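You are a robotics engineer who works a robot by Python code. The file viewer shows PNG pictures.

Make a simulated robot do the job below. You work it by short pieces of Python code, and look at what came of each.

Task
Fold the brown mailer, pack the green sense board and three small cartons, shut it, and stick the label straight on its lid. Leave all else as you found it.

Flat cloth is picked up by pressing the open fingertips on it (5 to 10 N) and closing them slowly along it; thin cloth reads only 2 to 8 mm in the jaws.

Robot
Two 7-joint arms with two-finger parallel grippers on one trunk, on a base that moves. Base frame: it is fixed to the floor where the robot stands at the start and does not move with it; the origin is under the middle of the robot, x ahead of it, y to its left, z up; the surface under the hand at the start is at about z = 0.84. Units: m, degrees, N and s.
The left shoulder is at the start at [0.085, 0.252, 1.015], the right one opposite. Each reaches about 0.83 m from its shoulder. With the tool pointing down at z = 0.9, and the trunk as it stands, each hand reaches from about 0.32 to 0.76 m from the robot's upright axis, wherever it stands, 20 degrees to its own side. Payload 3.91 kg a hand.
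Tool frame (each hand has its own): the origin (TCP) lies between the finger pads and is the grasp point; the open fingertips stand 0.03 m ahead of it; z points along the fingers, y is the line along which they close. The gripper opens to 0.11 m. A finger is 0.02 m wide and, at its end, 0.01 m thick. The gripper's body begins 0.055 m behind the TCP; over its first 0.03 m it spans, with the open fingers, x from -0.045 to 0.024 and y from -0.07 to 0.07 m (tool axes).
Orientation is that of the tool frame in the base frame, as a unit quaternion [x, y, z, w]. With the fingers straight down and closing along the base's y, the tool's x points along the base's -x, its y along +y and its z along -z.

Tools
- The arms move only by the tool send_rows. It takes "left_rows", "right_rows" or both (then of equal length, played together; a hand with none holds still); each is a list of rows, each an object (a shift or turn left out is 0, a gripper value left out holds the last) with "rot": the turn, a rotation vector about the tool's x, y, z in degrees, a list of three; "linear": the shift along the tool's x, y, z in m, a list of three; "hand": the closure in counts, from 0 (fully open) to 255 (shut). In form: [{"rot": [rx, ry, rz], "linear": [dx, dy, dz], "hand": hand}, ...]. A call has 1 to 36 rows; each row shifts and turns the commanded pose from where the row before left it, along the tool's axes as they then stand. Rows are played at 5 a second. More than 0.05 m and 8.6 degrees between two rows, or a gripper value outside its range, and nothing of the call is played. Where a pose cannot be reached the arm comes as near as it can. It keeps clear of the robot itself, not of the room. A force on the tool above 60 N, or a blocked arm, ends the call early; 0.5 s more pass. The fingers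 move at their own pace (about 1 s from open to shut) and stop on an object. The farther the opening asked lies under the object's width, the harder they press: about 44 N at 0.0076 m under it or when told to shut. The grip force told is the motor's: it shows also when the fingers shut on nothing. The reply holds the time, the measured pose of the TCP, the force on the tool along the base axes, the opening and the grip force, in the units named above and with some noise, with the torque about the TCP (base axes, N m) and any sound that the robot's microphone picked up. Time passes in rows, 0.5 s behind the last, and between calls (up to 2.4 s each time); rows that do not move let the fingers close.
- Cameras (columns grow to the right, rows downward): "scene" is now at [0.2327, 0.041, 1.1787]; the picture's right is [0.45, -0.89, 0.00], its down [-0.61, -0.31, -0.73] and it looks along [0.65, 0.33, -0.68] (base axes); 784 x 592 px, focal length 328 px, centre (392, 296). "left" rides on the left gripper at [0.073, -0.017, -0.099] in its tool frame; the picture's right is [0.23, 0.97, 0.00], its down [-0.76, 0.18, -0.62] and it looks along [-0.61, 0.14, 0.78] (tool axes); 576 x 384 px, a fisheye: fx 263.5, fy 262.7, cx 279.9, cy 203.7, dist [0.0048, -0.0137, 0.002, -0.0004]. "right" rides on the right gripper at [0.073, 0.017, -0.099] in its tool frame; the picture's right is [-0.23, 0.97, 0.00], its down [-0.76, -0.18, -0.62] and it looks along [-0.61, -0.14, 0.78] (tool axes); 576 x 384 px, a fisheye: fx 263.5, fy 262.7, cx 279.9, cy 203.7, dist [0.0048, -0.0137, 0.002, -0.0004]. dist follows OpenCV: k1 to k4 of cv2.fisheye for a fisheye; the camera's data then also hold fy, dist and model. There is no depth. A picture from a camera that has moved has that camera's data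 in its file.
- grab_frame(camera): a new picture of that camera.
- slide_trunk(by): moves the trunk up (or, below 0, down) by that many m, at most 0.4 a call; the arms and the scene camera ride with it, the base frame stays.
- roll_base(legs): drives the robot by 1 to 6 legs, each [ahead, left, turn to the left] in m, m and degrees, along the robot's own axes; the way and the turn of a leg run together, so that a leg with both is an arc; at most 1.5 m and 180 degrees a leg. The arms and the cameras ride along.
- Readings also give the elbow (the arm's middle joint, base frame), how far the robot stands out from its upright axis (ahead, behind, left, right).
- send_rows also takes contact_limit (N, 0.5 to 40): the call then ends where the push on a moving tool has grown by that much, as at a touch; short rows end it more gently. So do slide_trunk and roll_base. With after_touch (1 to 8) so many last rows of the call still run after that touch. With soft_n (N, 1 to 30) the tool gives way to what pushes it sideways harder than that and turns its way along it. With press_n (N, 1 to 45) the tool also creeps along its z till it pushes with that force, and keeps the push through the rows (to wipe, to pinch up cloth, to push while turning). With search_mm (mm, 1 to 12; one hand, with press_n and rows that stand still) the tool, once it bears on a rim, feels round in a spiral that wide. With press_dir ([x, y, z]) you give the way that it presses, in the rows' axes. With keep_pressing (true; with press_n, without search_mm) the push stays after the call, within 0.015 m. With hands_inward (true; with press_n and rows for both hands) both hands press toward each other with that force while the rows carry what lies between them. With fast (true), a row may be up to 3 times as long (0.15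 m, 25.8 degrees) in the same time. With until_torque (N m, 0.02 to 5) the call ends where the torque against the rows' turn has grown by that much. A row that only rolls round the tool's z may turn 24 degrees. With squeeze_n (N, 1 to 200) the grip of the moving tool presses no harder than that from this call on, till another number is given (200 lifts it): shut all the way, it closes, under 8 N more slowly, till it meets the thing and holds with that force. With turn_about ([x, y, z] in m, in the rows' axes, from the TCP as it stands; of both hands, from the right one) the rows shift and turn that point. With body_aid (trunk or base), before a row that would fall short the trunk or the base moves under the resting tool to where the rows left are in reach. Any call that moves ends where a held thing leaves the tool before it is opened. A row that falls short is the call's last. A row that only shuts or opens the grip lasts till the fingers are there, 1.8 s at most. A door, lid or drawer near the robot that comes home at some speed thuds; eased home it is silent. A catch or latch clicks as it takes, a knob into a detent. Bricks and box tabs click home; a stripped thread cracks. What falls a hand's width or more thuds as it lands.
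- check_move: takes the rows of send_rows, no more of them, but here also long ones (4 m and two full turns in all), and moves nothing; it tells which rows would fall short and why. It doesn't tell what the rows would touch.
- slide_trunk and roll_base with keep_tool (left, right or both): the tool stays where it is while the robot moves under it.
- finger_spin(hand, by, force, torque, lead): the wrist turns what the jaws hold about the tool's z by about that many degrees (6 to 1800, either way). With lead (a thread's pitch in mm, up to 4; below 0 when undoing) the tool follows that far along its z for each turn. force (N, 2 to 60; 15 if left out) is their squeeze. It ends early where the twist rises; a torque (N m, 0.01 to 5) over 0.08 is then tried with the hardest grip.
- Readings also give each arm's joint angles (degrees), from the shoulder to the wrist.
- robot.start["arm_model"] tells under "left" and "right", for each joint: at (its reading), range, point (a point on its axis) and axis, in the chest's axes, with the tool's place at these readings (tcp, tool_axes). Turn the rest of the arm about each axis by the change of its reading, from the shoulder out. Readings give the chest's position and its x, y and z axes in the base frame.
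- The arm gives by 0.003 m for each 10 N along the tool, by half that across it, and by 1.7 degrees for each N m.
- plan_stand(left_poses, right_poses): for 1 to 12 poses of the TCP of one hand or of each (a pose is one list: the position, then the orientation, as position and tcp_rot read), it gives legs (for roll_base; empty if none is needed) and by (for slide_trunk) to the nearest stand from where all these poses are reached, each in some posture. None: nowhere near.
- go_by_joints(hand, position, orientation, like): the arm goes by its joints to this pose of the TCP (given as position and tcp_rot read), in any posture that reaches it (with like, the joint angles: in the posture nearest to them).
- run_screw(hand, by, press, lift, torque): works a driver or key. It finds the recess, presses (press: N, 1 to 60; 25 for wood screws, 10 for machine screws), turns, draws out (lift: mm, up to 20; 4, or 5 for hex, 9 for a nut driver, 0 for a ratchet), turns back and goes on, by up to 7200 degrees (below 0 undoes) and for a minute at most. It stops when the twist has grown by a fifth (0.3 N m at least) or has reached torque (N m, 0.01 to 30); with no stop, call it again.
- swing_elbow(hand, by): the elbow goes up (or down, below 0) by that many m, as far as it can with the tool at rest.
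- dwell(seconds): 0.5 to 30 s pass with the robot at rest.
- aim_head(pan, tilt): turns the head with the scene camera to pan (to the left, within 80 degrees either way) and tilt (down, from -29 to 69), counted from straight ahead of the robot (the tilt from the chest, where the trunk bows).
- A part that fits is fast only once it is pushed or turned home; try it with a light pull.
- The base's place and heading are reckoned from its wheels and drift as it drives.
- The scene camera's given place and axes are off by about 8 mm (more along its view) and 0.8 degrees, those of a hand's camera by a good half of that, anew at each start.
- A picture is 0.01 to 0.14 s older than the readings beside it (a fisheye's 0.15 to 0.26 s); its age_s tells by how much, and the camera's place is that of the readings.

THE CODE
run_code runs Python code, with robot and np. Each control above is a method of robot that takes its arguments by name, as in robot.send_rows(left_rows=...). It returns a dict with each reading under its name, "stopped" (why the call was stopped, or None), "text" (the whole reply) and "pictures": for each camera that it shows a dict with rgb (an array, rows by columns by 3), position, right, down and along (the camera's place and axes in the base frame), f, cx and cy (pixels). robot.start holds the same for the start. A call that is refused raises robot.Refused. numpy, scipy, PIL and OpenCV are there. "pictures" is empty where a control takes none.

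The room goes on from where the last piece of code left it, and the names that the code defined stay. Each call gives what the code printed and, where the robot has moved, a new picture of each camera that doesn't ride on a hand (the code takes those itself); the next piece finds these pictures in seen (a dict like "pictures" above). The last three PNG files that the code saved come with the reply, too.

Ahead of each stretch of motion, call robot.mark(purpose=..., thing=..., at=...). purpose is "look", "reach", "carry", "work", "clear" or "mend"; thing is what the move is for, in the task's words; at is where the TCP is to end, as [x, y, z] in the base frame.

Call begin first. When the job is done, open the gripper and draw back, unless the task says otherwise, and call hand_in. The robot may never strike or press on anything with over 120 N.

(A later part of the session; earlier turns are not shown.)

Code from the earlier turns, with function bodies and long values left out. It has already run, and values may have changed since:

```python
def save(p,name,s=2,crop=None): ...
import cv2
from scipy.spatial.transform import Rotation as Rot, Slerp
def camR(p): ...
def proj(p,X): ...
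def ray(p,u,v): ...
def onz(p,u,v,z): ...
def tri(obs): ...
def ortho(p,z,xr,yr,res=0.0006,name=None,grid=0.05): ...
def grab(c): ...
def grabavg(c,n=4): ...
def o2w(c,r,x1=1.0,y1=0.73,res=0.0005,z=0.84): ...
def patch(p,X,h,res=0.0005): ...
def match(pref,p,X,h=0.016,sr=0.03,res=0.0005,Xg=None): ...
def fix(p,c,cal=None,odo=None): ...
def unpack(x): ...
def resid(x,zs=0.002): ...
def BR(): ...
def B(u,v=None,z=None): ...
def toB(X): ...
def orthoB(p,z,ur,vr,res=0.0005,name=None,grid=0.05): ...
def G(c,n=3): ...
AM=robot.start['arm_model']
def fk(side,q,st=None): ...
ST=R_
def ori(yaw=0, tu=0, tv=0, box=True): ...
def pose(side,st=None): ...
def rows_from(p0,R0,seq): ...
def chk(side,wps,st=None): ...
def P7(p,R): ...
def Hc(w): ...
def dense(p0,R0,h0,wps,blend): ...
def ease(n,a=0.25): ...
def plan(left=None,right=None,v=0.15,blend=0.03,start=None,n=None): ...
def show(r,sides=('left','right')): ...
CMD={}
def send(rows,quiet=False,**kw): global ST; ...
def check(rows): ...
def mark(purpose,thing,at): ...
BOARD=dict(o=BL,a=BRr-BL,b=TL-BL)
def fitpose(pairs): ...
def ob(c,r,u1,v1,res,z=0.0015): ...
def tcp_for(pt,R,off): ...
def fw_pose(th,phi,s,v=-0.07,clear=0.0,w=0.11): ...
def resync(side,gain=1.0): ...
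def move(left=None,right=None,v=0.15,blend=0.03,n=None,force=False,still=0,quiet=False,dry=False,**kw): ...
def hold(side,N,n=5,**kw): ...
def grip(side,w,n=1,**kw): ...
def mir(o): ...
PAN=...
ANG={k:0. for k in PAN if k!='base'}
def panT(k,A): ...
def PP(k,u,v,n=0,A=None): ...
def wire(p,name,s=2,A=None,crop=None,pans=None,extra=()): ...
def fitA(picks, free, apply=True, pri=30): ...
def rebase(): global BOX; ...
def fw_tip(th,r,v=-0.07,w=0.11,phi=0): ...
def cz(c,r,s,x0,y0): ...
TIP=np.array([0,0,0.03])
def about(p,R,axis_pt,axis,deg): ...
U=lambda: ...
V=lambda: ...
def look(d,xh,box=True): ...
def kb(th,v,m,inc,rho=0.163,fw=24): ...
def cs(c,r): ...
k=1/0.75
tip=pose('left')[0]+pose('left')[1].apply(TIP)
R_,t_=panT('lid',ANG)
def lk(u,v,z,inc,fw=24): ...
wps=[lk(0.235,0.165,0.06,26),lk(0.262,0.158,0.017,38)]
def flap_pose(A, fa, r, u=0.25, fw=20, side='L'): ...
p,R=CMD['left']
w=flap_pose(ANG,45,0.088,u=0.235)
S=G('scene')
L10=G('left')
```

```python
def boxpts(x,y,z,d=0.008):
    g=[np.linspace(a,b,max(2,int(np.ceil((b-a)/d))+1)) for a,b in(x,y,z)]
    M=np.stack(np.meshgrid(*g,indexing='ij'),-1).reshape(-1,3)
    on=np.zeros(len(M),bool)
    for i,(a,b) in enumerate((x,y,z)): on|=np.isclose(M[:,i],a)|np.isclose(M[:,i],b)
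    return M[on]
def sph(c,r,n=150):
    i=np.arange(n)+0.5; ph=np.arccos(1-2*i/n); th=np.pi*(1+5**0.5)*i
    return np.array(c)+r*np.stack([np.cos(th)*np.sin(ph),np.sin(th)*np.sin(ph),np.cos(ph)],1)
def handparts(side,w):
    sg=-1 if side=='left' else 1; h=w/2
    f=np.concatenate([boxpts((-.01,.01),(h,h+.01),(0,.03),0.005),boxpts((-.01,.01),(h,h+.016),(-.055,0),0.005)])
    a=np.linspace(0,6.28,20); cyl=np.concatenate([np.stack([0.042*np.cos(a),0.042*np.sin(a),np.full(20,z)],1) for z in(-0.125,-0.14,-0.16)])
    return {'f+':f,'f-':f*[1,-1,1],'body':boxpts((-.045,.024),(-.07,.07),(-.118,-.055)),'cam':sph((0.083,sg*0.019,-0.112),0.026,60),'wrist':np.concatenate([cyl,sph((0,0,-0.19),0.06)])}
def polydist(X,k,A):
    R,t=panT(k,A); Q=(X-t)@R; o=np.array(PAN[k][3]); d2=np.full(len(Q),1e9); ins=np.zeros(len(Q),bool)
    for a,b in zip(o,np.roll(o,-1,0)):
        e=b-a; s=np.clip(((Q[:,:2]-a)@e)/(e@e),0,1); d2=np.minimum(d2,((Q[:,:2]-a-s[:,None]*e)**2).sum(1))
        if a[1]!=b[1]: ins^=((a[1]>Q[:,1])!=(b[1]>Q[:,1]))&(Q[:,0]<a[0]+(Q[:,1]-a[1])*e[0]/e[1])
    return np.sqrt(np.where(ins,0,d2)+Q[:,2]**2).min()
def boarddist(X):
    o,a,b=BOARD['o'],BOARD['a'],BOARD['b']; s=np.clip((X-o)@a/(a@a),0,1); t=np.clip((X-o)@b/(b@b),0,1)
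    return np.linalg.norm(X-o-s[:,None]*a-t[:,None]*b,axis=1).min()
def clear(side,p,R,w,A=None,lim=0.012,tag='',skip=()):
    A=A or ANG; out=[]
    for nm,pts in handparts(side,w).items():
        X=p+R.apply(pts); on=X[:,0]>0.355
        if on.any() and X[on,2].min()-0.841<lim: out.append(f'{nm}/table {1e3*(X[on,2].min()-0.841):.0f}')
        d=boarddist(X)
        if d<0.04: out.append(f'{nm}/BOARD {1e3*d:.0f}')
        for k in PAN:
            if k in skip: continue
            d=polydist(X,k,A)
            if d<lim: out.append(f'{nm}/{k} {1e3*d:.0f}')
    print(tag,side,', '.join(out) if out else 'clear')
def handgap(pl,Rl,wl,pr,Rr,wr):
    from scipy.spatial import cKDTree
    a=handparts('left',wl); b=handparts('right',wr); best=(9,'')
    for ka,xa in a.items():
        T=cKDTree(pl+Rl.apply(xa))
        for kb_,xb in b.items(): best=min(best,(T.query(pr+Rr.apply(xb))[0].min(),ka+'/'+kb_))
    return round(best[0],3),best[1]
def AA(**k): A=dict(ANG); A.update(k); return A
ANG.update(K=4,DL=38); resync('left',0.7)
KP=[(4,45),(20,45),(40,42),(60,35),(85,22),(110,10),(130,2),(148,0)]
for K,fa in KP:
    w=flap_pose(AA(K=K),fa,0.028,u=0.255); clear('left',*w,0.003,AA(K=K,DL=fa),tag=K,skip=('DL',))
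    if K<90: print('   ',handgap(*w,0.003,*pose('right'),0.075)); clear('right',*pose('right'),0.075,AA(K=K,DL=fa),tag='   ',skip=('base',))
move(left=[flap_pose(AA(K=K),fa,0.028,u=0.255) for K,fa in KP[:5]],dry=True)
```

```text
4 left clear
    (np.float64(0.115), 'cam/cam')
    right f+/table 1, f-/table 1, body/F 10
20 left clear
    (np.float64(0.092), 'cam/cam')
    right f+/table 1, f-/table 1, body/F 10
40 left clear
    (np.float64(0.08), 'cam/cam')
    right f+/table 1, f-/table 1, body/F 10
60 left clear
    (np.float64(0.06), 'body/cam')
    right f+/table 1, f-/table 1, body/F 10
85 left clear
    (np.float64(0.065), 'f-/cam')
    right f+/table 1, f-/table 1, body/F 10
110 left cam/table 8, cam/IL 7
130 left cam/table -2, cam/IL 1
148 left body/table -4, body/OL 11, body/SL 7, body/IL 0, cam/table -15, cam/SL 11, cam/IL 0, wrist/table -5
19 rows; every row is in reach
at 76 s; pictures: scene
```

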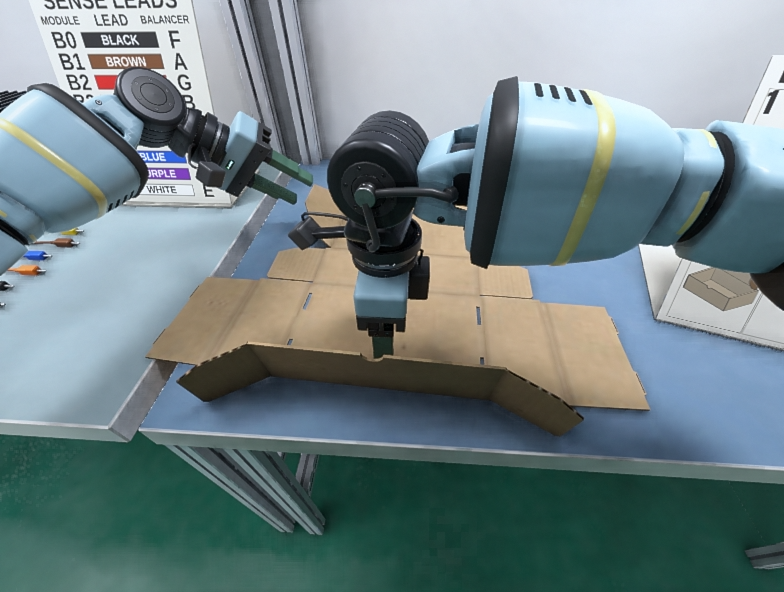

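```python
w=flap_pose(ANG,45,0.028,u=0.255)
mark('mend','side flap of the mailer lid',w[0])
move(left=[(flap_pose(ANG,44,0.055,u=0.246)[0],w[1],Hc(0.028)),(w[0],w[1],Hc(0.012))],v=0.07)
grip('left',0,squeeze_n=14)
Ks=np.arange(8,84,4); wps=[flap_pose(AA(K=K),np.interp(K,*np.array(KP).T),0.028,u=0.255) for K in Ks]
mark('work','back wall of the brown mailer',wps[-1][0])
move(left=wps,v=0.09,blend=0.005,still=3); show(ST,['right'])
ANG.update(K=80,DL=25)
S=G('scene'); L10=G('left'); R10=G('right')
wire(S,'a.png',crop=(80,0,700,450)); wire(R10,'b.png',2)
```

```text
left p [0.749, 0.5435, 0.8939] B [0.241  0.1537 0.0529] F [0.1, 0.2, -0.3] T [-0.02, -0.02, -0.01] w 0.0123 g 0.3 q [115.4, 30.0, -69.2, 52.1, 109.6, -61.7, 17.4]
   >> left joints allow a turn about the tool's z of: [190.0, -160.0]
   err left [-0.5  0.4  0.7] mm [ 0.3  0.3 -0.4]
left p [0.7499, 0.5447, 0.8943] B [0.2419 0.1549 0.0533] F [-0.8, 2.6, -0.6] T [0.08, 0.02, -0.03] w 0.0026 g 15.3 q [115.4, 30.4, -69.2, 52.5, 109.4, -61.4, 17.5]
   >> left joints allow a turn about the tool's z of: [190.0, -160.0]
STOPPED: stopped in row 24 (left hand): the arm was blocked (forearm on something outside); the commanded pose is now the measured one
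left p [0.6074, 0.5599, 1.0095] B [0.0991 0.1663 0.1685] F [-0.4, -1.1, -11.1] T [0.01, 0.09, 0.08] w 0.0026 g 15.1 q [74.3, 47.3, -26.6, 101.5, 133.2, -32.4, -48.6]
   >> left joints allow a turn about the tool's z of: [140.0, -240.0] | the left forearm leant on something, up to 62 N | hardest press of base, trunk or arm so far: 61 N | stops so far: 1 | stopped in row 24 (left hand): the arm was blocked (forearm on something outside); the commanded pose is now the measured one
   err left [14.3  1.7  0.2] mm [1.2 5.6 2.4]
STOPPED: stopped in row 24 (left hand): the arm was blocked (forearm on something outside); the commanded pose is now the measured one
right p [0.4914, 0.3968, 0.874] B [-0.0126  0.0002  0.033 ] F [-2.6, -1.1, 22.1] T [-0.09, -0.27, -0.02] w 0.0743 g 0.0 q [133.6, 5.6, -93.4, 87.3, -81.4, 87.4, -10.2]
   >> left joints allow a turn about the tool's z of: [140.0, -240.0] | the left forearm leant on something, up to 62 N | hardest press of base, trunk or arm so far: 61 N | stops so far: 1 | stopped in row 24 (left hand): the arm was blocked (forearm on something outside); the commanded pose is now the measured one
at 84 s; hardest press of base, trunk or arm so far: 61 N; pictures: scene, a.png, b.png
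```

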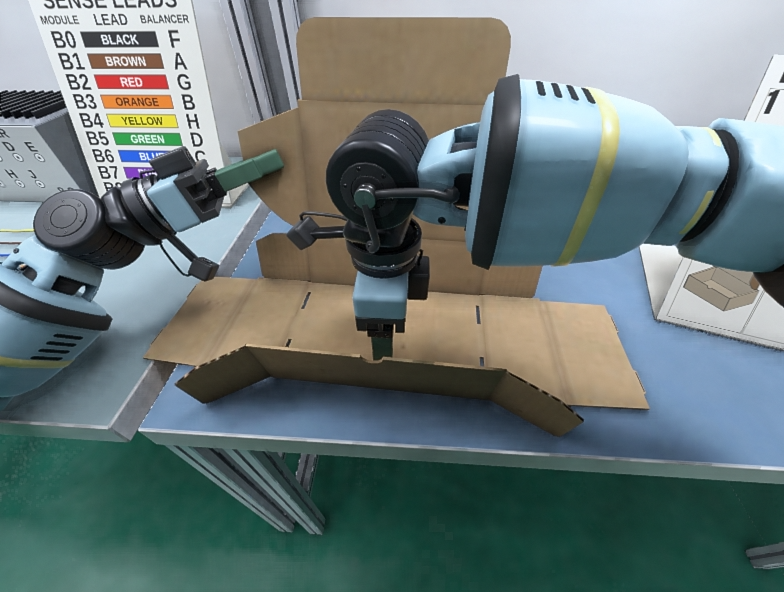

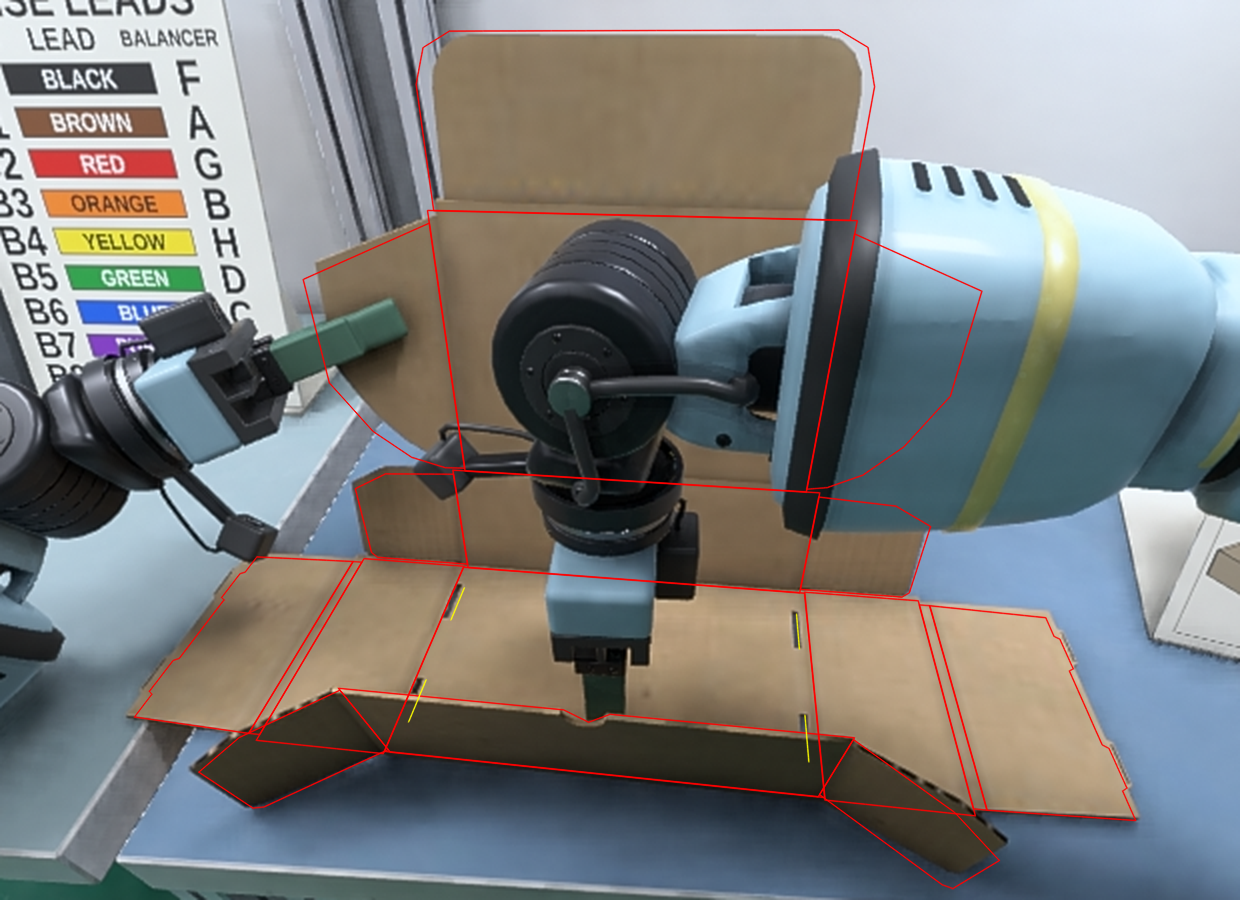

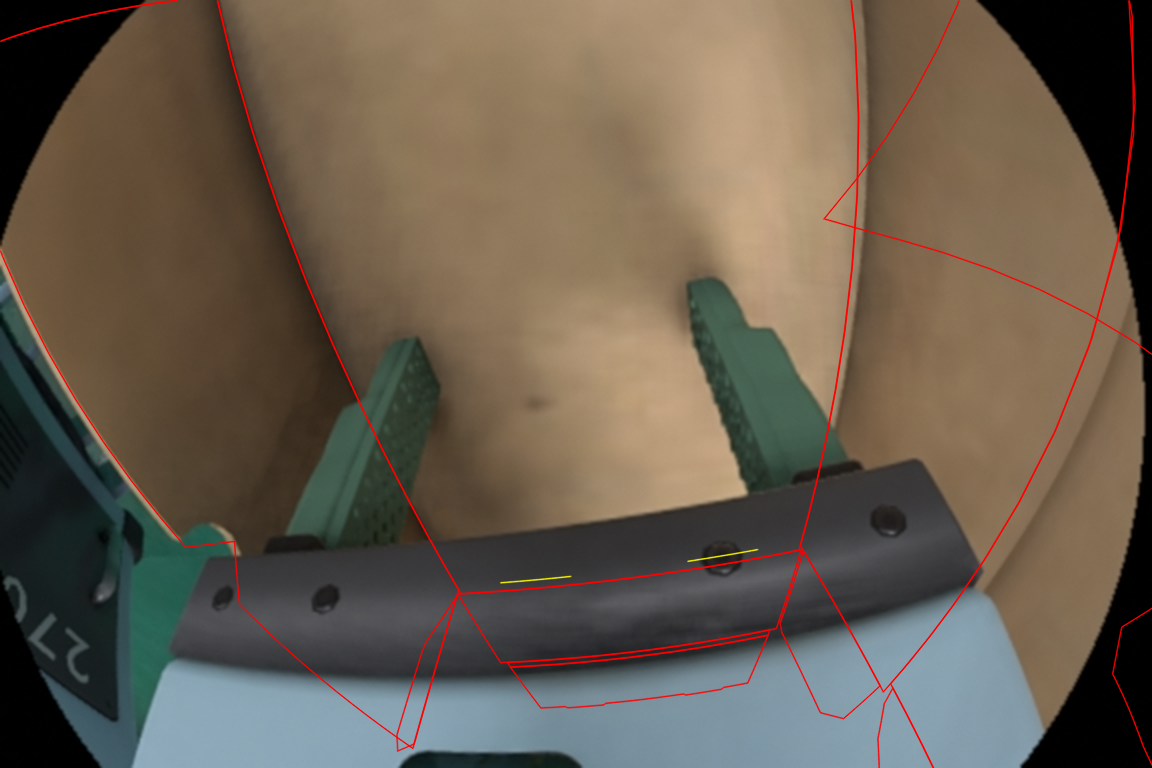

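```python
print(ST['text'])
p,R,pts=fk('left',ST['left_joint angles']); print(pts)
```

```text
time_s: 83.8
left_position: [0.6074, 0.5599, 1.0095]
left_tcp_rot: [0.249, 0.579, -0.47, 0.618]
left_force: [-0.4, -1.1, -11.1]
left_torque: [0.01, 0.09, 0.08]
left_width: 0.0026
left_grip_force: 15.1
left_joint angles: [74.3, 47.3, -26.6, 101.5, 133.2, -32.4, -48.6]
left_elbow: [0.2535, 0.8371, 0.8597]
right_position: [0.4914, 0.3968, 0.874]
right_tcp_rot: [0.697, 0.717, 0.005, 0.0]
right_force: [-2.6, -1.1, 22.1]
right_still pressing with: 22
right_torque: [-0.09, -0.27, -0.02]
right_width: 0.0743
right_grip_force: 0.0
right_joint angles: [133.6, 5.6, -93.4, 87.3, -81.4, 87.4, -10.2]
right_elbow: [0.4174, 0.0942, 1.0703]
left joints allow a turn about the tool's z of: [140.0, -240.0]
the left forearm leant on something, up to 62 N
trunk travel left (down, up): [-0.28, 0.234]
robot x, y, heading: [-0.0038, 0.3473, 0.1]
stands out: [0.633, 0.318, 0.568, 0.319]
chest position: [0.0682, 0.3491, 1.0316]
chest axes: [[0.8227, 0.0029, -0.5685], [-0.0038, 1.0, -0.0004], [0.5685, 0.0025, 0.8227]]
head pan, tilt: [5.0, 44.9]
hardest press of base, trunk or arm so far: 61 N
stops so far: 1
stopped in row 24 (left hand): the arm was blocked (forearm on something outside); the commanded pose is now the measured one
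[[0.084  0.5312 1.0202]
 [0.0837 0.6012 1.0201]
 [0.1267 0.6747 0.968 ]
 [0.2538 0.8372 0.8558]
 [0.3501 0.8137 0.8831]
 [0.5163 0.7216 0.9698]
 [0.5428 0.6747 0.9811]]
at 84 s; hardest press of base, trunk or arm so far: 61 N; pictures: none, as the robot has not moved
```

```python
mark('mend','left forearm off the bench',pose('left')[0])
r=robot.swing_elbow(hand='left',by=0.18); ST=r; show(r); print(r['left_elbow'])
```

```text
left p [0.6067, 0.5604, 1.0103] B [0.0983 0.1668 0.1693] F [-0.3, -0.6, -9.9] T [-0.03, 0.02, 0.17] w 0.0026 g 14.6 q [84.5, 56.3, -44.5, 101.6, 160.2, -25.6, -69.3]
right p [0.4921, 0.398, 0.8731] B [-0.0119  0.0015  0.0321] F [-0.4, 0.0, 23.9] T [-0.09, -0.19, -0.02] w 0.0743 g 0.1 q [133.6, 5.6, -93.5, 87.5, -81.6, 87.2, -10.0]
   >> left hand out of reach, approached as far as the arm can: row 1 | the left forearm leant on something, up to 20 N | hardest press of base, trunk or arm so far: 61 N | stops so far: 1
[0.2487, 0.8674, 0.9054]
at 85 s; hardest press of base, trunk or arm so far: 61 N; pictures: scene
```

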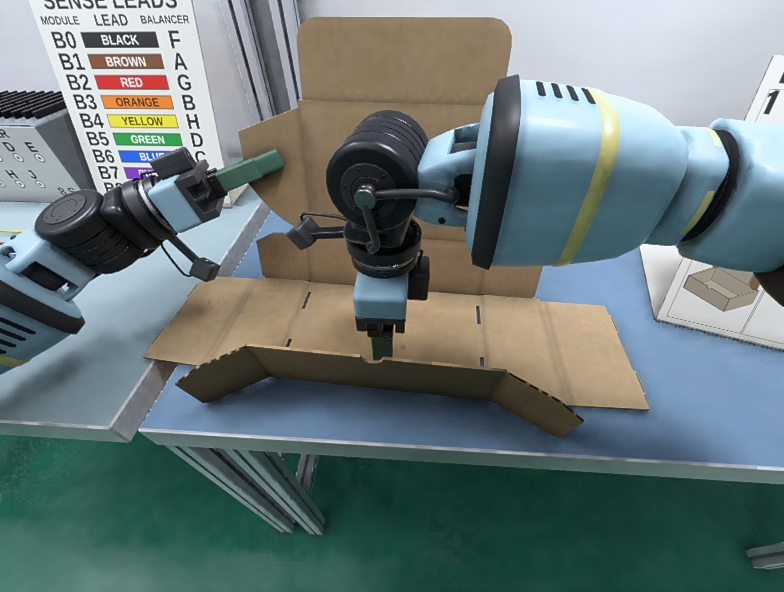

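```python
def fkJ(side,q,st=None):
    st=st or ST; m=AM[side]; Rc=np.array(st['chest axes']).T; pc=np.array(st['chest position'])
    R=Rc.copy(); t=pc.copy(); pts=[]; axs=[]
    for i in range(7):
        a=np.array(m['axis'][i]); a=a/np.linalg.norm(a); p=np.array(m['point'][i]); pts.append(R@p+t); axs.append(R@a)
        Ri=cv2.Rodrigues(a*np.radians(q[i]-m['at'][i]))[0]
        t=R@(p-Ri@p)+t; R=R@Ri
    tcp=R@np.array(m['tcp'])+t; Rt=R@np.array(m['tool_axes']).T; pts=np.array(pts); axs=np.array(axs)
    J=np.concatenate([np.cross(axs,tcp-pts).T,axs.T]); return tcp,Rt,pts,J
def simik(side,q,seq,kn=0.0,st=None,qref=None):
    q=np.array(q,float); rng=np.array(AM[side]['range']); out=[]
    for w in seq:
        for it in range(12):
            p,R,pts,J=fkJ(side,q,st); e=np.concatenate([w[0]-p,(w[1]*Rot.from_matrix(R).inv()).as_rotvec()])
            if it>0 and np.linalg.norm(e)<2e-4: break
            W=np.ones(7)
            for rep in range(3):
                Jw=J*W; Ji=(Jw.T@np.linalg.inv(Jw@Jw.T+1e-5*np.eye(6))); dq=W*(Ji@e)
                if it==0 and kn: dq=dq+W*((np.eye(7)-Ji@Jw)@(kn*np.radians((rng.mean(1) if qref is None else qref)-q)))
                dq=np.degrees(dq); dq*=min(1,10/max(np.abs(dq).max(),1e-9))
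                bad=((q+dq>rng[:,1])|(q+dq<rng[:,0]))&(W>0)
                if not bad.any(): break
                W[bad]=0
            q=np.clip(q+dq,rng[:,0],rng[:,1])
        out.append((q.copy(),pts,np.linalg.norm(e[:3]),np.degrees(np.linalg.norm(e[3:]))))
    return out
q0=[115.4,30.4,-69.2,52.5,109.4,-61.4,17.5]
seq=[flap_pose(AA(K=K),np.interp(K,*np.array(KP).T),0.028,u=0.255) for K in np.linspace(4,79,24)]
for kn in(0,0.02,0.05,0.1,0.3):
    o=simik('left',q0,seq,kn); print(kn,o[-1][0].round(0),o[-1][1][3])
print('real',[74.3,47.3,-26.6,101.5,133.2,-32.4,-48.6])
q0=[145.3,60.8,-76.2,110.1,111.9,-115.3,55.6]
a=np.array([0.4356,0.6683,1.0377]); b=np.array([0.537,0.5384,0.8865]); seq=[(a+(b-a)*t,ori(9.5*t,box=False)) for t in np.linspace(0,1,12)]
for kn in(0,0.02,0.05,0.1,0.3): print(kn,simik('left',q0,seq,kn)[-1][0].round(0))
print('real',[132.6,39.5,-89.7,99.5,96.8,-93.9,69.3])
```

```text
0 [ 70.  43. -20. 102. 132. -37. -53.] [0.2497 0.8207 0.8324]
0.02 [ 67.  34. -10. 102. 118. -45. -45.] [0.2558 0.7829 0.8004]
0.05 [ 66.  26.  -3. 102. 110. -53. -40.] [0.2627 0.7489 0.7813]
0.1 [ 66.  23.   0. 102. 106. -56. -39.] [0.2664 0.7322 0.7745]
0.3 [ 66.  22.   2. 102. 105. -58. -38.] [0.2681 0.7248 0.772 ]
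real [74.3, 47.3, -26.6, 101.5, 133.2, -32.4, -48.6]
0 [129.  39. -87.  99.  95. -95.  69.]
0.02 [ 121.   38.  -75.   99.   89. -103.   70.]
0.05 [ 112.   35.  -64.   99.   83. -110.   69.]
0.1 [ 108.   33.  -57.   99.   79. -115.   68.]
0.3 [ 108.   33.  -57.   99.   79. -115.   68.]
real [132.6, 39.5, -89.7, 99.5, 96.8, -93.9, 69.3]
at 85 s; hardest press of base, trunk or arm so far: 61 N; pictures: none, as the robot has not moved
```

```python
def armcheck(side,seq,verbose=False,st=None,q0=None):
    o=simik(side,q0 if q0 is not None else (st or ST)[side+'_joint angles'],seq,st=st); worst_t=9; worst_b=9
    for q,pts,e,er in o:
        f=np.linspace(0,1,12)[:,None]; X=np.concatenate([pts[3]+(pts[5]-pts[3])*f,pts[1]+(pts[3]-pts[1])*f]); rad=np.concatenate([np.interp(f[:,0],[0,0.4,0.55,0.8,1],[0.06,0.05,0.075,0.07,0.06]),np.full(12,0.06)])
        ex=0.3575+(0.6365-X[:,1])*0.0342-0.008
        d=np.hypot(np.maximum(ex-X[:,0],0),np.maximum(X[:,2]-0.841,0))-rad; worst_t=min(worst_t,d.min())
        worst_b=min(worst_b,min(boarddist(x[None])-r for x,r in zip(X,rad)))
    if verbose: print('  arm',side,'table %.3f board %.3f'%(worst_t,worst_b),'q',o[-1][0].round(0),'elbow',o[-1][1][3].round(3),'maxerr %.4f'%max(x[2] for x in o))
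    return worst_t,worst_b,o[-1][0]
def move(left=None,right=None,v=0.15,blend=0.03,n=None,force=False,still=0,quiet=False,dry=False,tmin=0.03,**kw):
    rows,seqs=plan(left,right,v,blend,CMD,n)
    t=check(rows); bad=[]
    for s,q in seqs.items():
        wt,wb,_=armcheck(s,q,dry)
        hb=min(boarddist(w[0]+w[1].apply(np.concatenate(list(handparts(s,0.11*(1-w[2]/255)).values())))) for w in q[::2]+q[-1:])
        if dry: print('  hand-board %.3f'%hb)
        if wt<tmin or wb<0.025 or hb<0.015: bad.append((s,round(wt,3),round(wb,3),round(hb,3)))
    if dry: print(len(next(iter(rows.values()))),'rows;',t); return
    if 'every row is in reach' not in t or bad:
        print('CHECK:',t,bad)
        if not force: raise RuntimeError('not sent')
    for k in rows: rows[k]+= [{'linear':[0,0,0]} for i in range(still)]
    r=send(rows,quiet,**kw)
    for s,q in seqs.items():
        CMD[s]=(q[-1][0],q[-1][1]); p,R=pose(s)
        if not quiet: print('   err',s,(1e3*BR().inv().apply(p-CMD[s][0])).round(1),'mm',np.degrees((R*CMD[s][1].inv()).as_rotvec()).round(1),'elbow',r[s+'_elbow'])
        resync(s,1.0 if (r['stopped'] or 'press_n' in kw or 'soft_n' in kw or np.linalg.norm(p-CMD[s][0])>0.008) else 0.4)
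        if r['stopped'] and 'as much as was asked' not in r['stopped']: raise RuntimeError('stopped')
    return r
resync('left')
wps=[flap_pose(AA(K=K),np.interp(K,[42,72],[40,31]),0.027,u=0.255) for K in np.arange(72,41,-5)]
move(left=wps,v=0.09,blend=0.005,dry=True)
o=simik('left',ST['left_joint angles'],wps); print([x[1][3].round(3) for x in o])
```

```text
arm left table 0.029 board 0.603 q [ 133.   53. -102.   91.  151.  -14.  -22.] elbow [0.304 0.85  1.047] maxerr 0.0000
  hand-board 0.494
12 rows; every row is in reach
[array([0.251, 0.871, 0.917]), array([0.259, 0.873, 0.938]), array([0.267, 0.873, 0.96 ]), array([0.276, 0.871, 0.982]), array([0.285, 0.866, 1.005]), array([0.294, 0.859, 1.027]), array([0.304, 0.85 , 1.046])]
at 85 s; hardest press of base, trunk or arm so far: 61 N; pictures: scene
```

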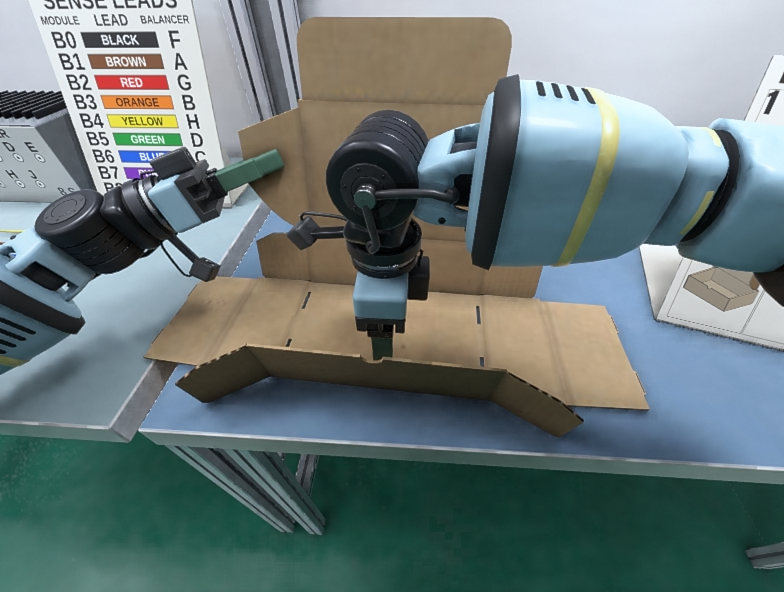

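```python
mark('mend','lid of the brown mailer',wps[-1][0])
move(left=wps,v=0.1,blend=0.005,tmin=0.02)
p,R=CMD['left']
move(left=[(p,R,Hc(0.035)),(p-R.apply([0,0,0.058]),R,Hc(0.035))],v=0.09,blend=0.01,still=1)
ANG.update(K=36,DL=36)
S=G('scene'); L10=G('left')
wire(S,'a.png',crop=(80,0,700,450)); wire(L10,'b.png',2)
```

```text
left p [0.6859, 0.5483, 0.9814] B [0.1778 0.1568 0.1404] F [1.8, 0.1, 1.2] T [0.06, -0.12, 0.01] w 0.0026 g 14.9 q [127.1, 53.7, -92.8, 91.4, 135.8, -16.7, -10.3]
   >> left joints allow a turn about the tool's z of: [180.0, -200.0] | hardest press of base, trunk or arm so far: 61 N | stops so far: 1
   err left [-0.6  1.   2.1] mm [ 0.2 -0.2 -0.4] elbow [0.3024, 0.8544, 1.0238]
left p [0.6489, 0.5905, 0.9932] B [0.1397 0.198  0.1522] F [0.3, 0.6, 0.4] T [0.01, -0.02, -0.05] w 0.0343 g 0.1 q [127.9, 63.1, -91.5, 99.0, 134.6, -18.9, -9.0]
   >> left joints allow a turn about the tool's z of: [180.0, -200.0] | hardest press of base, trunk or arm so far: 61 N | stops so far: 1
   err left [-0.3  0.   0.4] mm [ 0.2 -0.2  0.4] elbow [0.2597, 0.8879, 1.0285]
at 90 s; hardest press of base, trunk or arm so far: 61 N; pictures: scene, a.png, b.png
```

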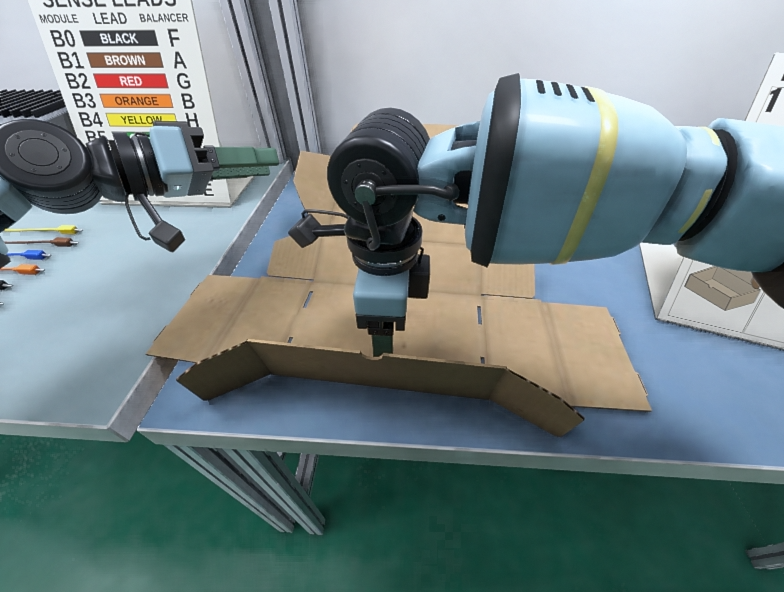

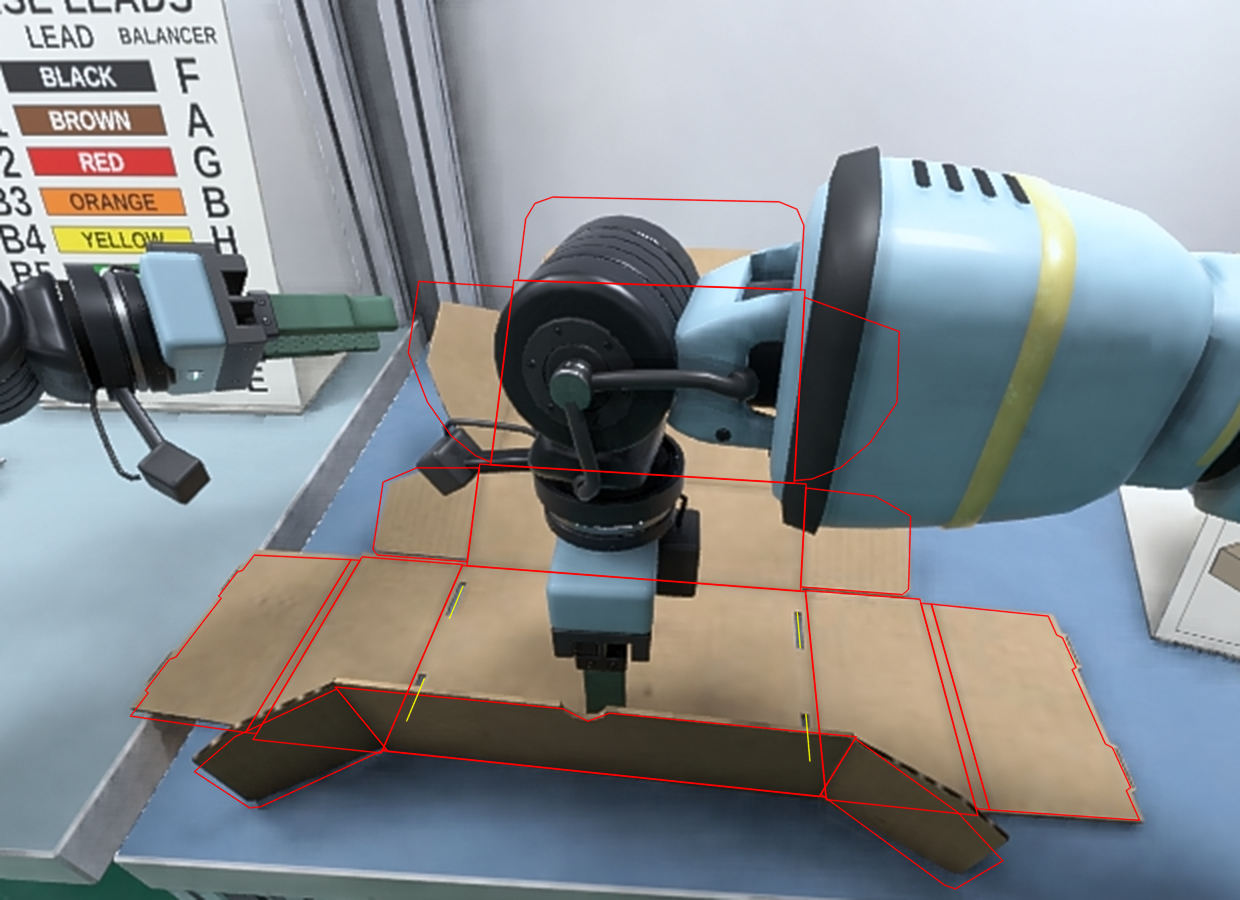

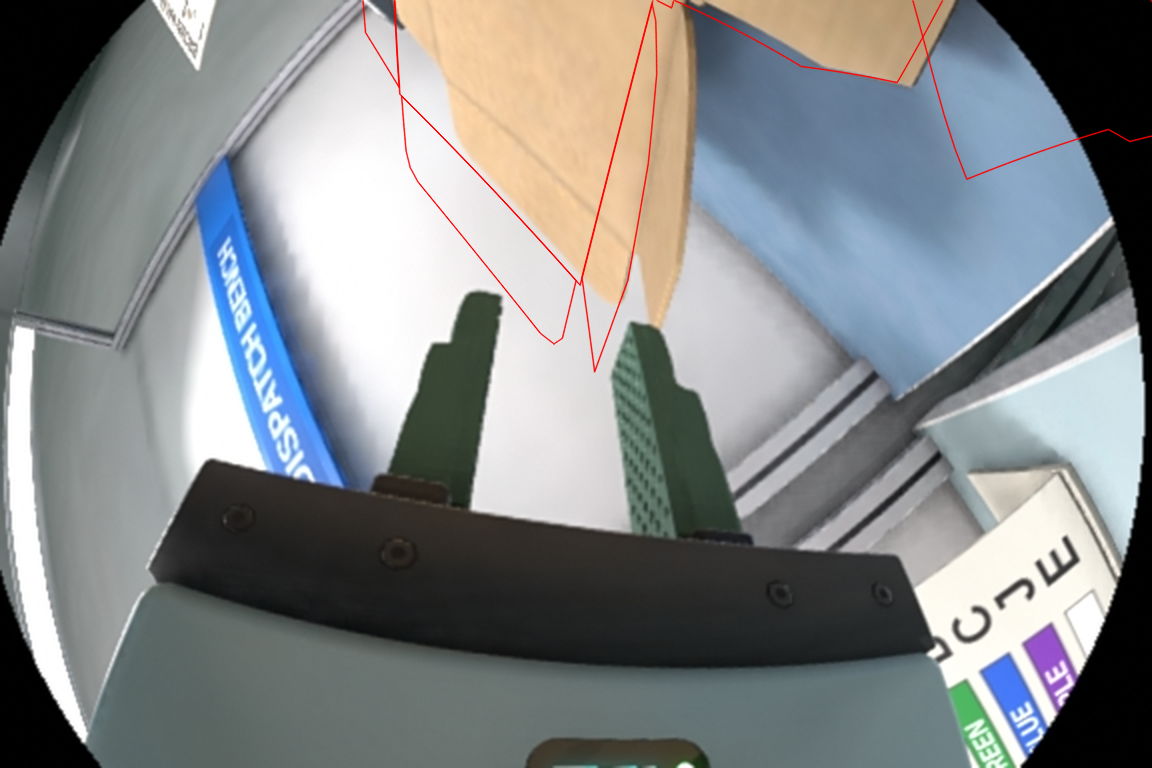

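```python
ANG.update(K=29,DL=37,lid=0,T=0,FL=-33,FR=-28)
def kp(K,v=0.092,rho=0.135):
    inc=np.interp(K,[29,60,100,150],[22,15,25,50]); fw=np.interp(K,[29,90,150],[10,0,0]); m=np.interp(K,[29,90,120,150],[0.018,0.012,0.012,0.012])
    t=np.radians(K); return lk(0.079+rho*np.cos(t)+m*np.sin(t),v,0.001+rho*np.sin(t)-m*np.cos(t),inc,fw)
for K in(29,45,60,75,90,105,120,135,150): clear('left',*kp(K),0,AA(K=K),tag=K)
RH2=ori(-90,0,22); ph2=tcp_for(B(0.0,-0.245,0.006),RH2,TIP)
for K in(90,110,130,150): clear('right',ph2,RH2,0.1,AA(K=K),lim=0.02,tag=K,skip=('IR','SR','OR'))
wl=[lk(0.19,0.21,0.085,12,25)+(255,),lk(0.21,0.165,0.052,22,12),kp(27)]
move(left=wl+[kp(K) for K in range(35,151,10)],dry=True)
move(right=[(B(-0.012,-0.01,0.06),ori(-90)),(B(0,-0.23,0.07),RH2),(ph2,RH2)],dry=True)
```

```text
29 left f+/lid 4, f+/DL 4, f-/lid 0, f-/DL 0, body/DL 0
45 left f+/lid 2, f+/DL 2, f-/lid 0, f-/DL 0, body/DL 0
60 left f+/lid 2, f+/DL 2, f-/lid 0, f-/DL 0, body/DL 0
75 left f+/lid 1, f+/DL 2, f-/lid 0, f-/DL 0, body/DL 1
90 left f+/lid 2, f+/DL 2, f-/lid 2, f-/DL 2
105 left f+/lid 0, f+/DL 3, f-/lid 2, f-/DL 5
120 left f+/lid 1, f+/DL 5, f-/lid 3, f-/DL 10
135 left f+/lid 0, f+/DL 8, f-/lid 5
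150 left f+/lid 1, f+/DL 11, f-/lid 7
90 right f+/table 2, f-/table 2
110 right f+/table 2, f-/table 2, cam/DR 13
130 right f+/table 2, f-/table 2
150 right f+/table 2, f-/table 2
  arm left table 0.066 board 0.578 q [ 147.   57. -105.  111.  133.  -58.   42.] elbow [0.276 0.864 1.089] maxerr 0.0000
  hand-board 0.451
27 rows; every row is in reach
  arm right table 0.123 board 0.098 q [125.  56. -85. 111. -75.  77. -35.] elbow [ 0.295 -0.164  1.023] maxerr 0.0001
  hand-board 0.046
13 rows; every row is in reach
at 90 s; hardest press of base, trunk or arm so far: 61 N; pictures: scene
```

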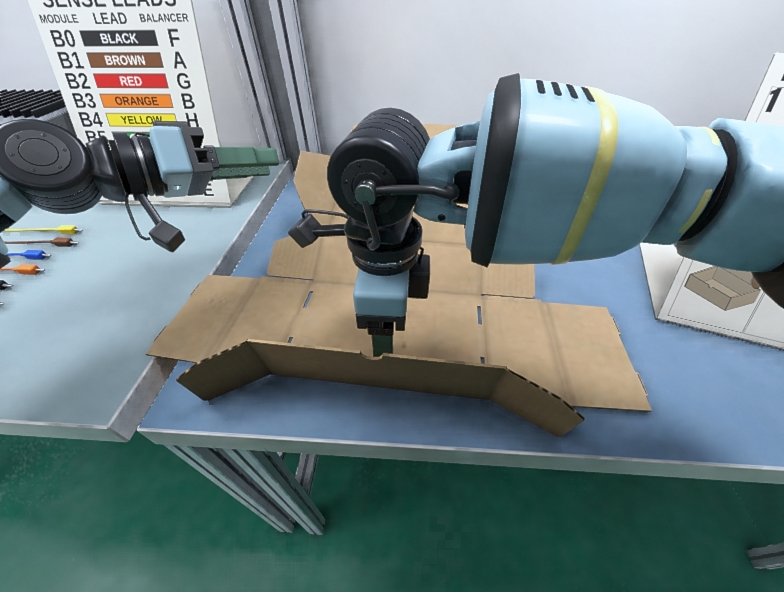

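```python
def lk2(u,v,z,inc,fw,roll):
    i=np.radians(inc); f=np.radians(fw); a=np.radians(roll)
    R=look([np.cos(i)*np.sin(f),-np.cos(i)*np.cos(f),-np.sin(i)],[-np.cos(a),0,np.sin(a)])
    return tcp_for(B(u,v,z),R,TIP),R
def kp(K,v=0.092):
    rho=np.interp(K,[29,70,150],[0.165,0.14,0.125])
    inc=np.interp(K,[29,60,100,150],[16,15,25,50]); fw=np.interp(K,[29,90,150],[8,0,0]); m=np.interp(K,[29,90,120,150],[0.020,0.012,0.012,0.012]); roll=np.interp(K,[29,90],[50,0])
    t=np.radians(K); return lk2(0.079+rho*np.cos(t)+m*np.sin(t),v,0.001+rho*np.sin(t)-m*np.cos(t),inc,fw,roll)
for K in(29,45,60,75,90): clear('left',*kp(K),0,AA(K=K),tag=K)
wl=[lk2(0.20,0.205,0.10,12,22,5)+(255,),lk2(0.228,0.175,0.066,16,10,48),kp(27.5)]
for w in wl: clear('left',w[0],w[1],0)
move(left=wl+[kp(K) for K in range(35,151,10)],dry=True)
```

```text
29 left f+/lid 3, f+/DL 3, f-/lid 1, f-/DL 0, body/table 10, body/DL 1
45 left f+/lid 2, f+/DL 2, f-/lid 0, f-/DL 0, body/DL 2
60 left f+/lid 2, f+/DL 2, f-/lid 1, f-/DL 1, body/DL 6
75 left f+/lid 2, f+/DL 2, f-/lid 1, f-/DL 1, body/DL 8
90 left f+/lid 2, f+/DL 2, f-/lid 2, f-/DL 2
 left clear
 left body/table 12
 left f+/lid 7, f+/DL 7, f-/lid 4, f-/DL 4, body/table 6, body/DL 3
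  arm left table 0.057 board 0.557 q [ 136.    9. -121.   10.  164.  -99.    3.] elbow [0.412 0.626 1.07 ] maxerr 0.2176
  hand-board 0.449
37 rows; every row is in reach
at 90 s; hardest press of base, trunk or arm so far: 61 N; pictures: scene
```

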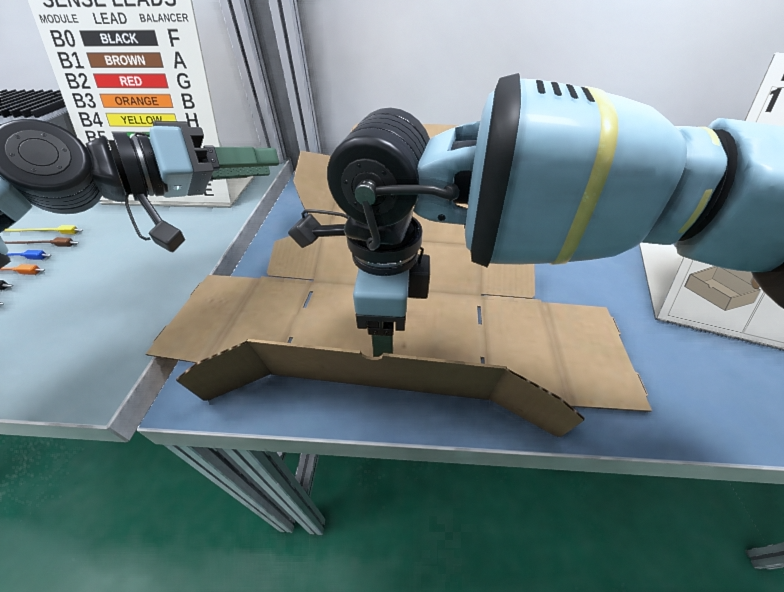

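```python
import itertools
HP=handparts('left',0); BODY=np.concatenate([HP['body'][::2],HP['cam'],HP['wrist'][::2]]); FING=np.concatenate([HP['f+'],HP['f-']])
SH=fk('left',ST['left_joint angles'])[2][1]
def score(K,rho,inc,fw,roll,v=0.096):
    t=np.radians(K); A=AA(K=K); Rl,tl=panT('lid',A)
    p,R=lk2(0.079+rho*np.cos(t),v,0.001+rho*np.sin(t),inc,fw,roll)
    Q=(p+R.apply(FING)-tl)@Rl; m=Q[Q[:,1]<0.114,2].max()+0.002; p=p-Rl[:,2]*m
    X=p+R.apply(BODY); d=min(polydist(X,k,A) for k in('DL','lid','KL')); z=X[:,2].min()-0.841
    reach=np.linalg.norm(p+R.apply([0,0,-0.19])-SH)
    return min(d,z-0.004,(0.628-reach)),d,z,reach,m
for K in(28,45,65):
    res=[(score(K,*c),c) for c in itertools.product((0.14,0.16,0.18,0.2),(0,8,16),(8,16,24),(0,25,50,70))]
    res.sort(key=lambda x:-x[0][0])
    for s,c in res[:4]: print(K,c,np.round(s,3))
```

```text
28 (0.2, 8, 24, 50) [0.007 0.007 0.011 0.615 0.02 ]
28 (0.14, 16, 8, 70) [0.003 0.003 0.009 0.623 0.019]
28 (0.18, 8, 24, 0) [0.003 0.003 0.007 0.601 0.022]
28 (0.2, 8, 24, 0) [0.003 0.003 0.017 0.617 0.022]
45 (0.16, 8, 8, 50) [0.015 0.016 0.035 0.613 0.017]
45 (0.2, 0, 16, 25) [0.013 0.013 0.047 0.612 0.018]
45 (0.16, 0, 8, 25) [0.012 0.012 0.02  0.616 0.016]
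45 (0.14, 16, 8, 50) [0.01  0.01  0.033 0.599 0.018]
65 (0.18, 0, 8, 25) [0.021 0.021 0.076 0.577 0.014]
65 (0.2, 0, 8, 25) [0.02  0.02  0.094 0.585 0.014]
65 (0.2, 0, 8, 0) [0.019 0.019 0.105 0.588 0.017]
65 (0.2, 8, 8, 25) [0.018 0.018 0.106 0.587 0.016]
at 90 s; hardest press of base, trunk or arm so far: 61 N; pictures: none, as the robot has not moved
```

```python
KT=np.array([(28,0.198,9,24,50,0.096),(45,0.18,8,15,45,0.094),(65,0.165,10,7,22,0.092),(90,0.145,20,0,0,0.09),(120,0.13,36,0,0,0.09),(150,0.125,50,0,0,0.09)])
def kp(K,vv=None,extra=0):
    rho,inc,fw,roll,v=[np.interp(K,KT[:,0],KT[:,i]) for i in range(1,6)]
    t=np.radians(K); Rl,tl=panT('lid',AA(K=K,lid=0))
    p,R=lk2(0.079+rho*np.cos(t),v,0.001+rho*np.sin(t),inc,fw,roll)
    Q=(p+R.apply(FING)-tl)@Rl; m=Q[Q[:,1]<0.114,2].max()+0.001+extra; p=p-Rl[:,2]*m
    if vv: p=p-R.apply([0,0,vv])
    return p,R
for K in(28,36,45,55,65,78,90,120,150): clear('left',*kp(K),0,AA(K=K),tag=K,skip=('lid',))
wl=[lk2(0.195,0.20,0.115,10,28,0)+(255,),kp(28,0.085,0.001),kp(28,None,0.001)]
for w in wl: clear('left',w[0],w[1],0)
move(left=wl+[kp(K) for K in range(33,64,5)],dry=True,blend=0.012)
move(left=wl+[kp(K) for K in range(35,151,10)],dry=True)
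```

```text
28 left f+/DL 2, f-/DL 1, body/DL 5
36 left f+/DL 1, f-/DL 1, body/DL 6
45 left f+/DL 0, f-/DL 1, body/DL 6
55 left f+/DL 1, f-/DL 0, body/DL 10
65 left f+/DL 2, f-/DL 1
78 left f+/DL 1, f-/DL 1
90 left f+/DL 1, f-/DL 1
120 left f+/DL 7
150 left clear
 left clear
 left clear
 left f+/lid 6, f+/DL 6, f-/lid 5, f-/DL 5, body/table 12, body/DL 8
  arm left table 0.047 board 0.599 q [119.  39. -78.  63. 158. -63.  34.] elbow [0.357 0.789 0.996] maxerr 0.0000
  hand-board 0.458
31 rows; every row is in reach
  arm left table 0.049 board 0.573 q [135.  57. -91. 110. 126. -63.  46.] elbow [0.287 0.862 1.055] maxerr 0.0000
  hand-board 0.447
41 rows; every row is in reach
at 90 s; hardest press of base, trunk or arm so far: 61 N; pictures: scene
```

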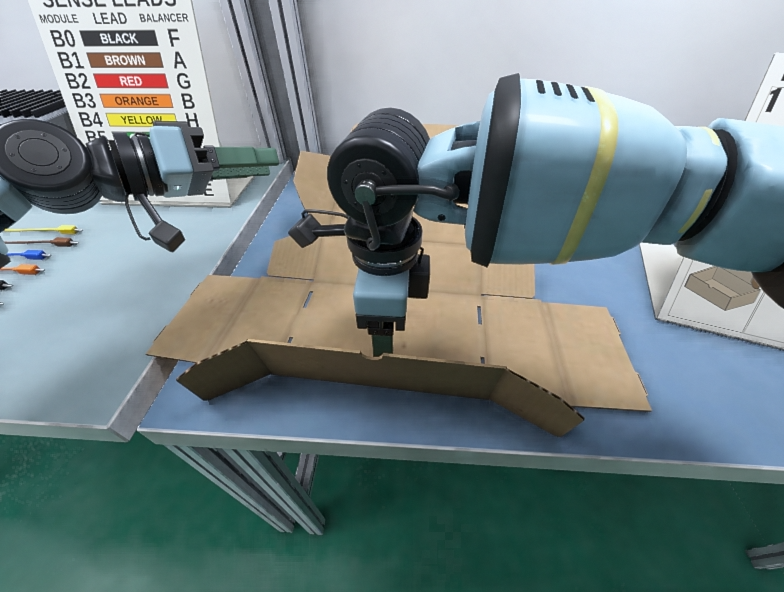

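```python
def holdz(side,N,n=5):
    d=CMD[side][1].inv().apply([0,0,-1]); return hold(side,N,n,press_dir=[float(a) for a in d])
CMD['right']=pose('right')
mark('reach','lid and right side flap of the mailer',kp(28)[0])
move(left=wl[:2],right=[(B(-0.012,-0.012,0.055),ori(-90),Hc(0.08)),(B(0,-0.235,0.06),RH2,Hc(0.1)),(ph2+[0,0,0.008],RH2)],v=0.15,blend=0.02)
L10=G('left'); wire(L10,'b.png',2)
move(right=[(ph2+[0,0,-0.006],RH2)],v=0.02,contact_limit=5)
holdz('right',18,4)
```

```text
left p [0.7266, 0.591, 0.9343] B [0.2174 0.2005 0.0933] F [-0.5, -0.2, 0.0] T [0.02, 0.04, -0.01] w 0.0 g 33.5 q [104.4, 38.3, -56.1, 54.7, 140.0, -59.9, 64.5]
right p [0.4978, 0.14, 0.8737] B [ 0.0005 -0.2563  0.0327] F [1.2, 1.1, 2.2] T [0.06, 0.07, -0.01] w 0.1006 g 0.0 q [125.4, 56.5, -85.2, 110.9, -75.4, 76.9, -35.2]
   >> left joints allow a turn about the tool's z of: [240.0, -110.0] | right joints allow a turn about the tool's z of: [210.0, -130.0] | hardest press of base, trunk or arm so far: 61 N | stops so far: 1
   err left [ 0.5  0.8 -1.2] mm [ 0.2  0.2 -0.2] elbow [0.3475, 0.7872, 0.9394]
   err right [ 0.5 -0.1 -9.1] mm [-0.3  0.   0.6] elbow [0.2964, -0.1638, 1.0228]
STOPPED: stopped in row 2 (right hand): the force on the tool changed by as much as was asked; the commanded pose now lies on the row's line, as far along as the tool got
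right p [0.4977, 0.1395, 0.8738] B [ 0.0004 -0.2568  0.0328] F [-0.3, -0.3, 1.0] T [-0.02, 0.07, 0.02] w 0.1003 g 0.1 q [125.2, 56.7, -85.0, 111.0, -75.3, 76.7, -35.2]
   >> right joints allow a turn about the tool's z of: [210.0, -140.0] | hardest press of base, trunk or arm so far: 61 N | stops so far: 1 | stopped in row 2 (right hand): the force on the tool changed by as much as was asked; the commanded pose now lies on the row's line, as far along as the tool got
   err right [ 0.4 -0.6  5. ] mm [ 0.  -0.1  0.3] elbow [0.2954, -0.1659, 1.0223]
right p [0.4983, 0.139, 0.8751] B [ 0.0011 -0.2573  0.0341] F [-0.4, -1.4, 17.5] T [-0.04, 0.29, 0.07] w 0.1003 g 0.1 q [124.8, 56.8, -84.8, 110.8, -75.3, 76.5, -35.5]
   >> right joints allow a turn about the tool's z of: [210.0, -130.0] | hardest press of base, trunk or arm so far: 61 N | stops so far: 1
at 97 s; hardest press of base, trunk or arm so far: 61 N; pictures: scene, b.png
```

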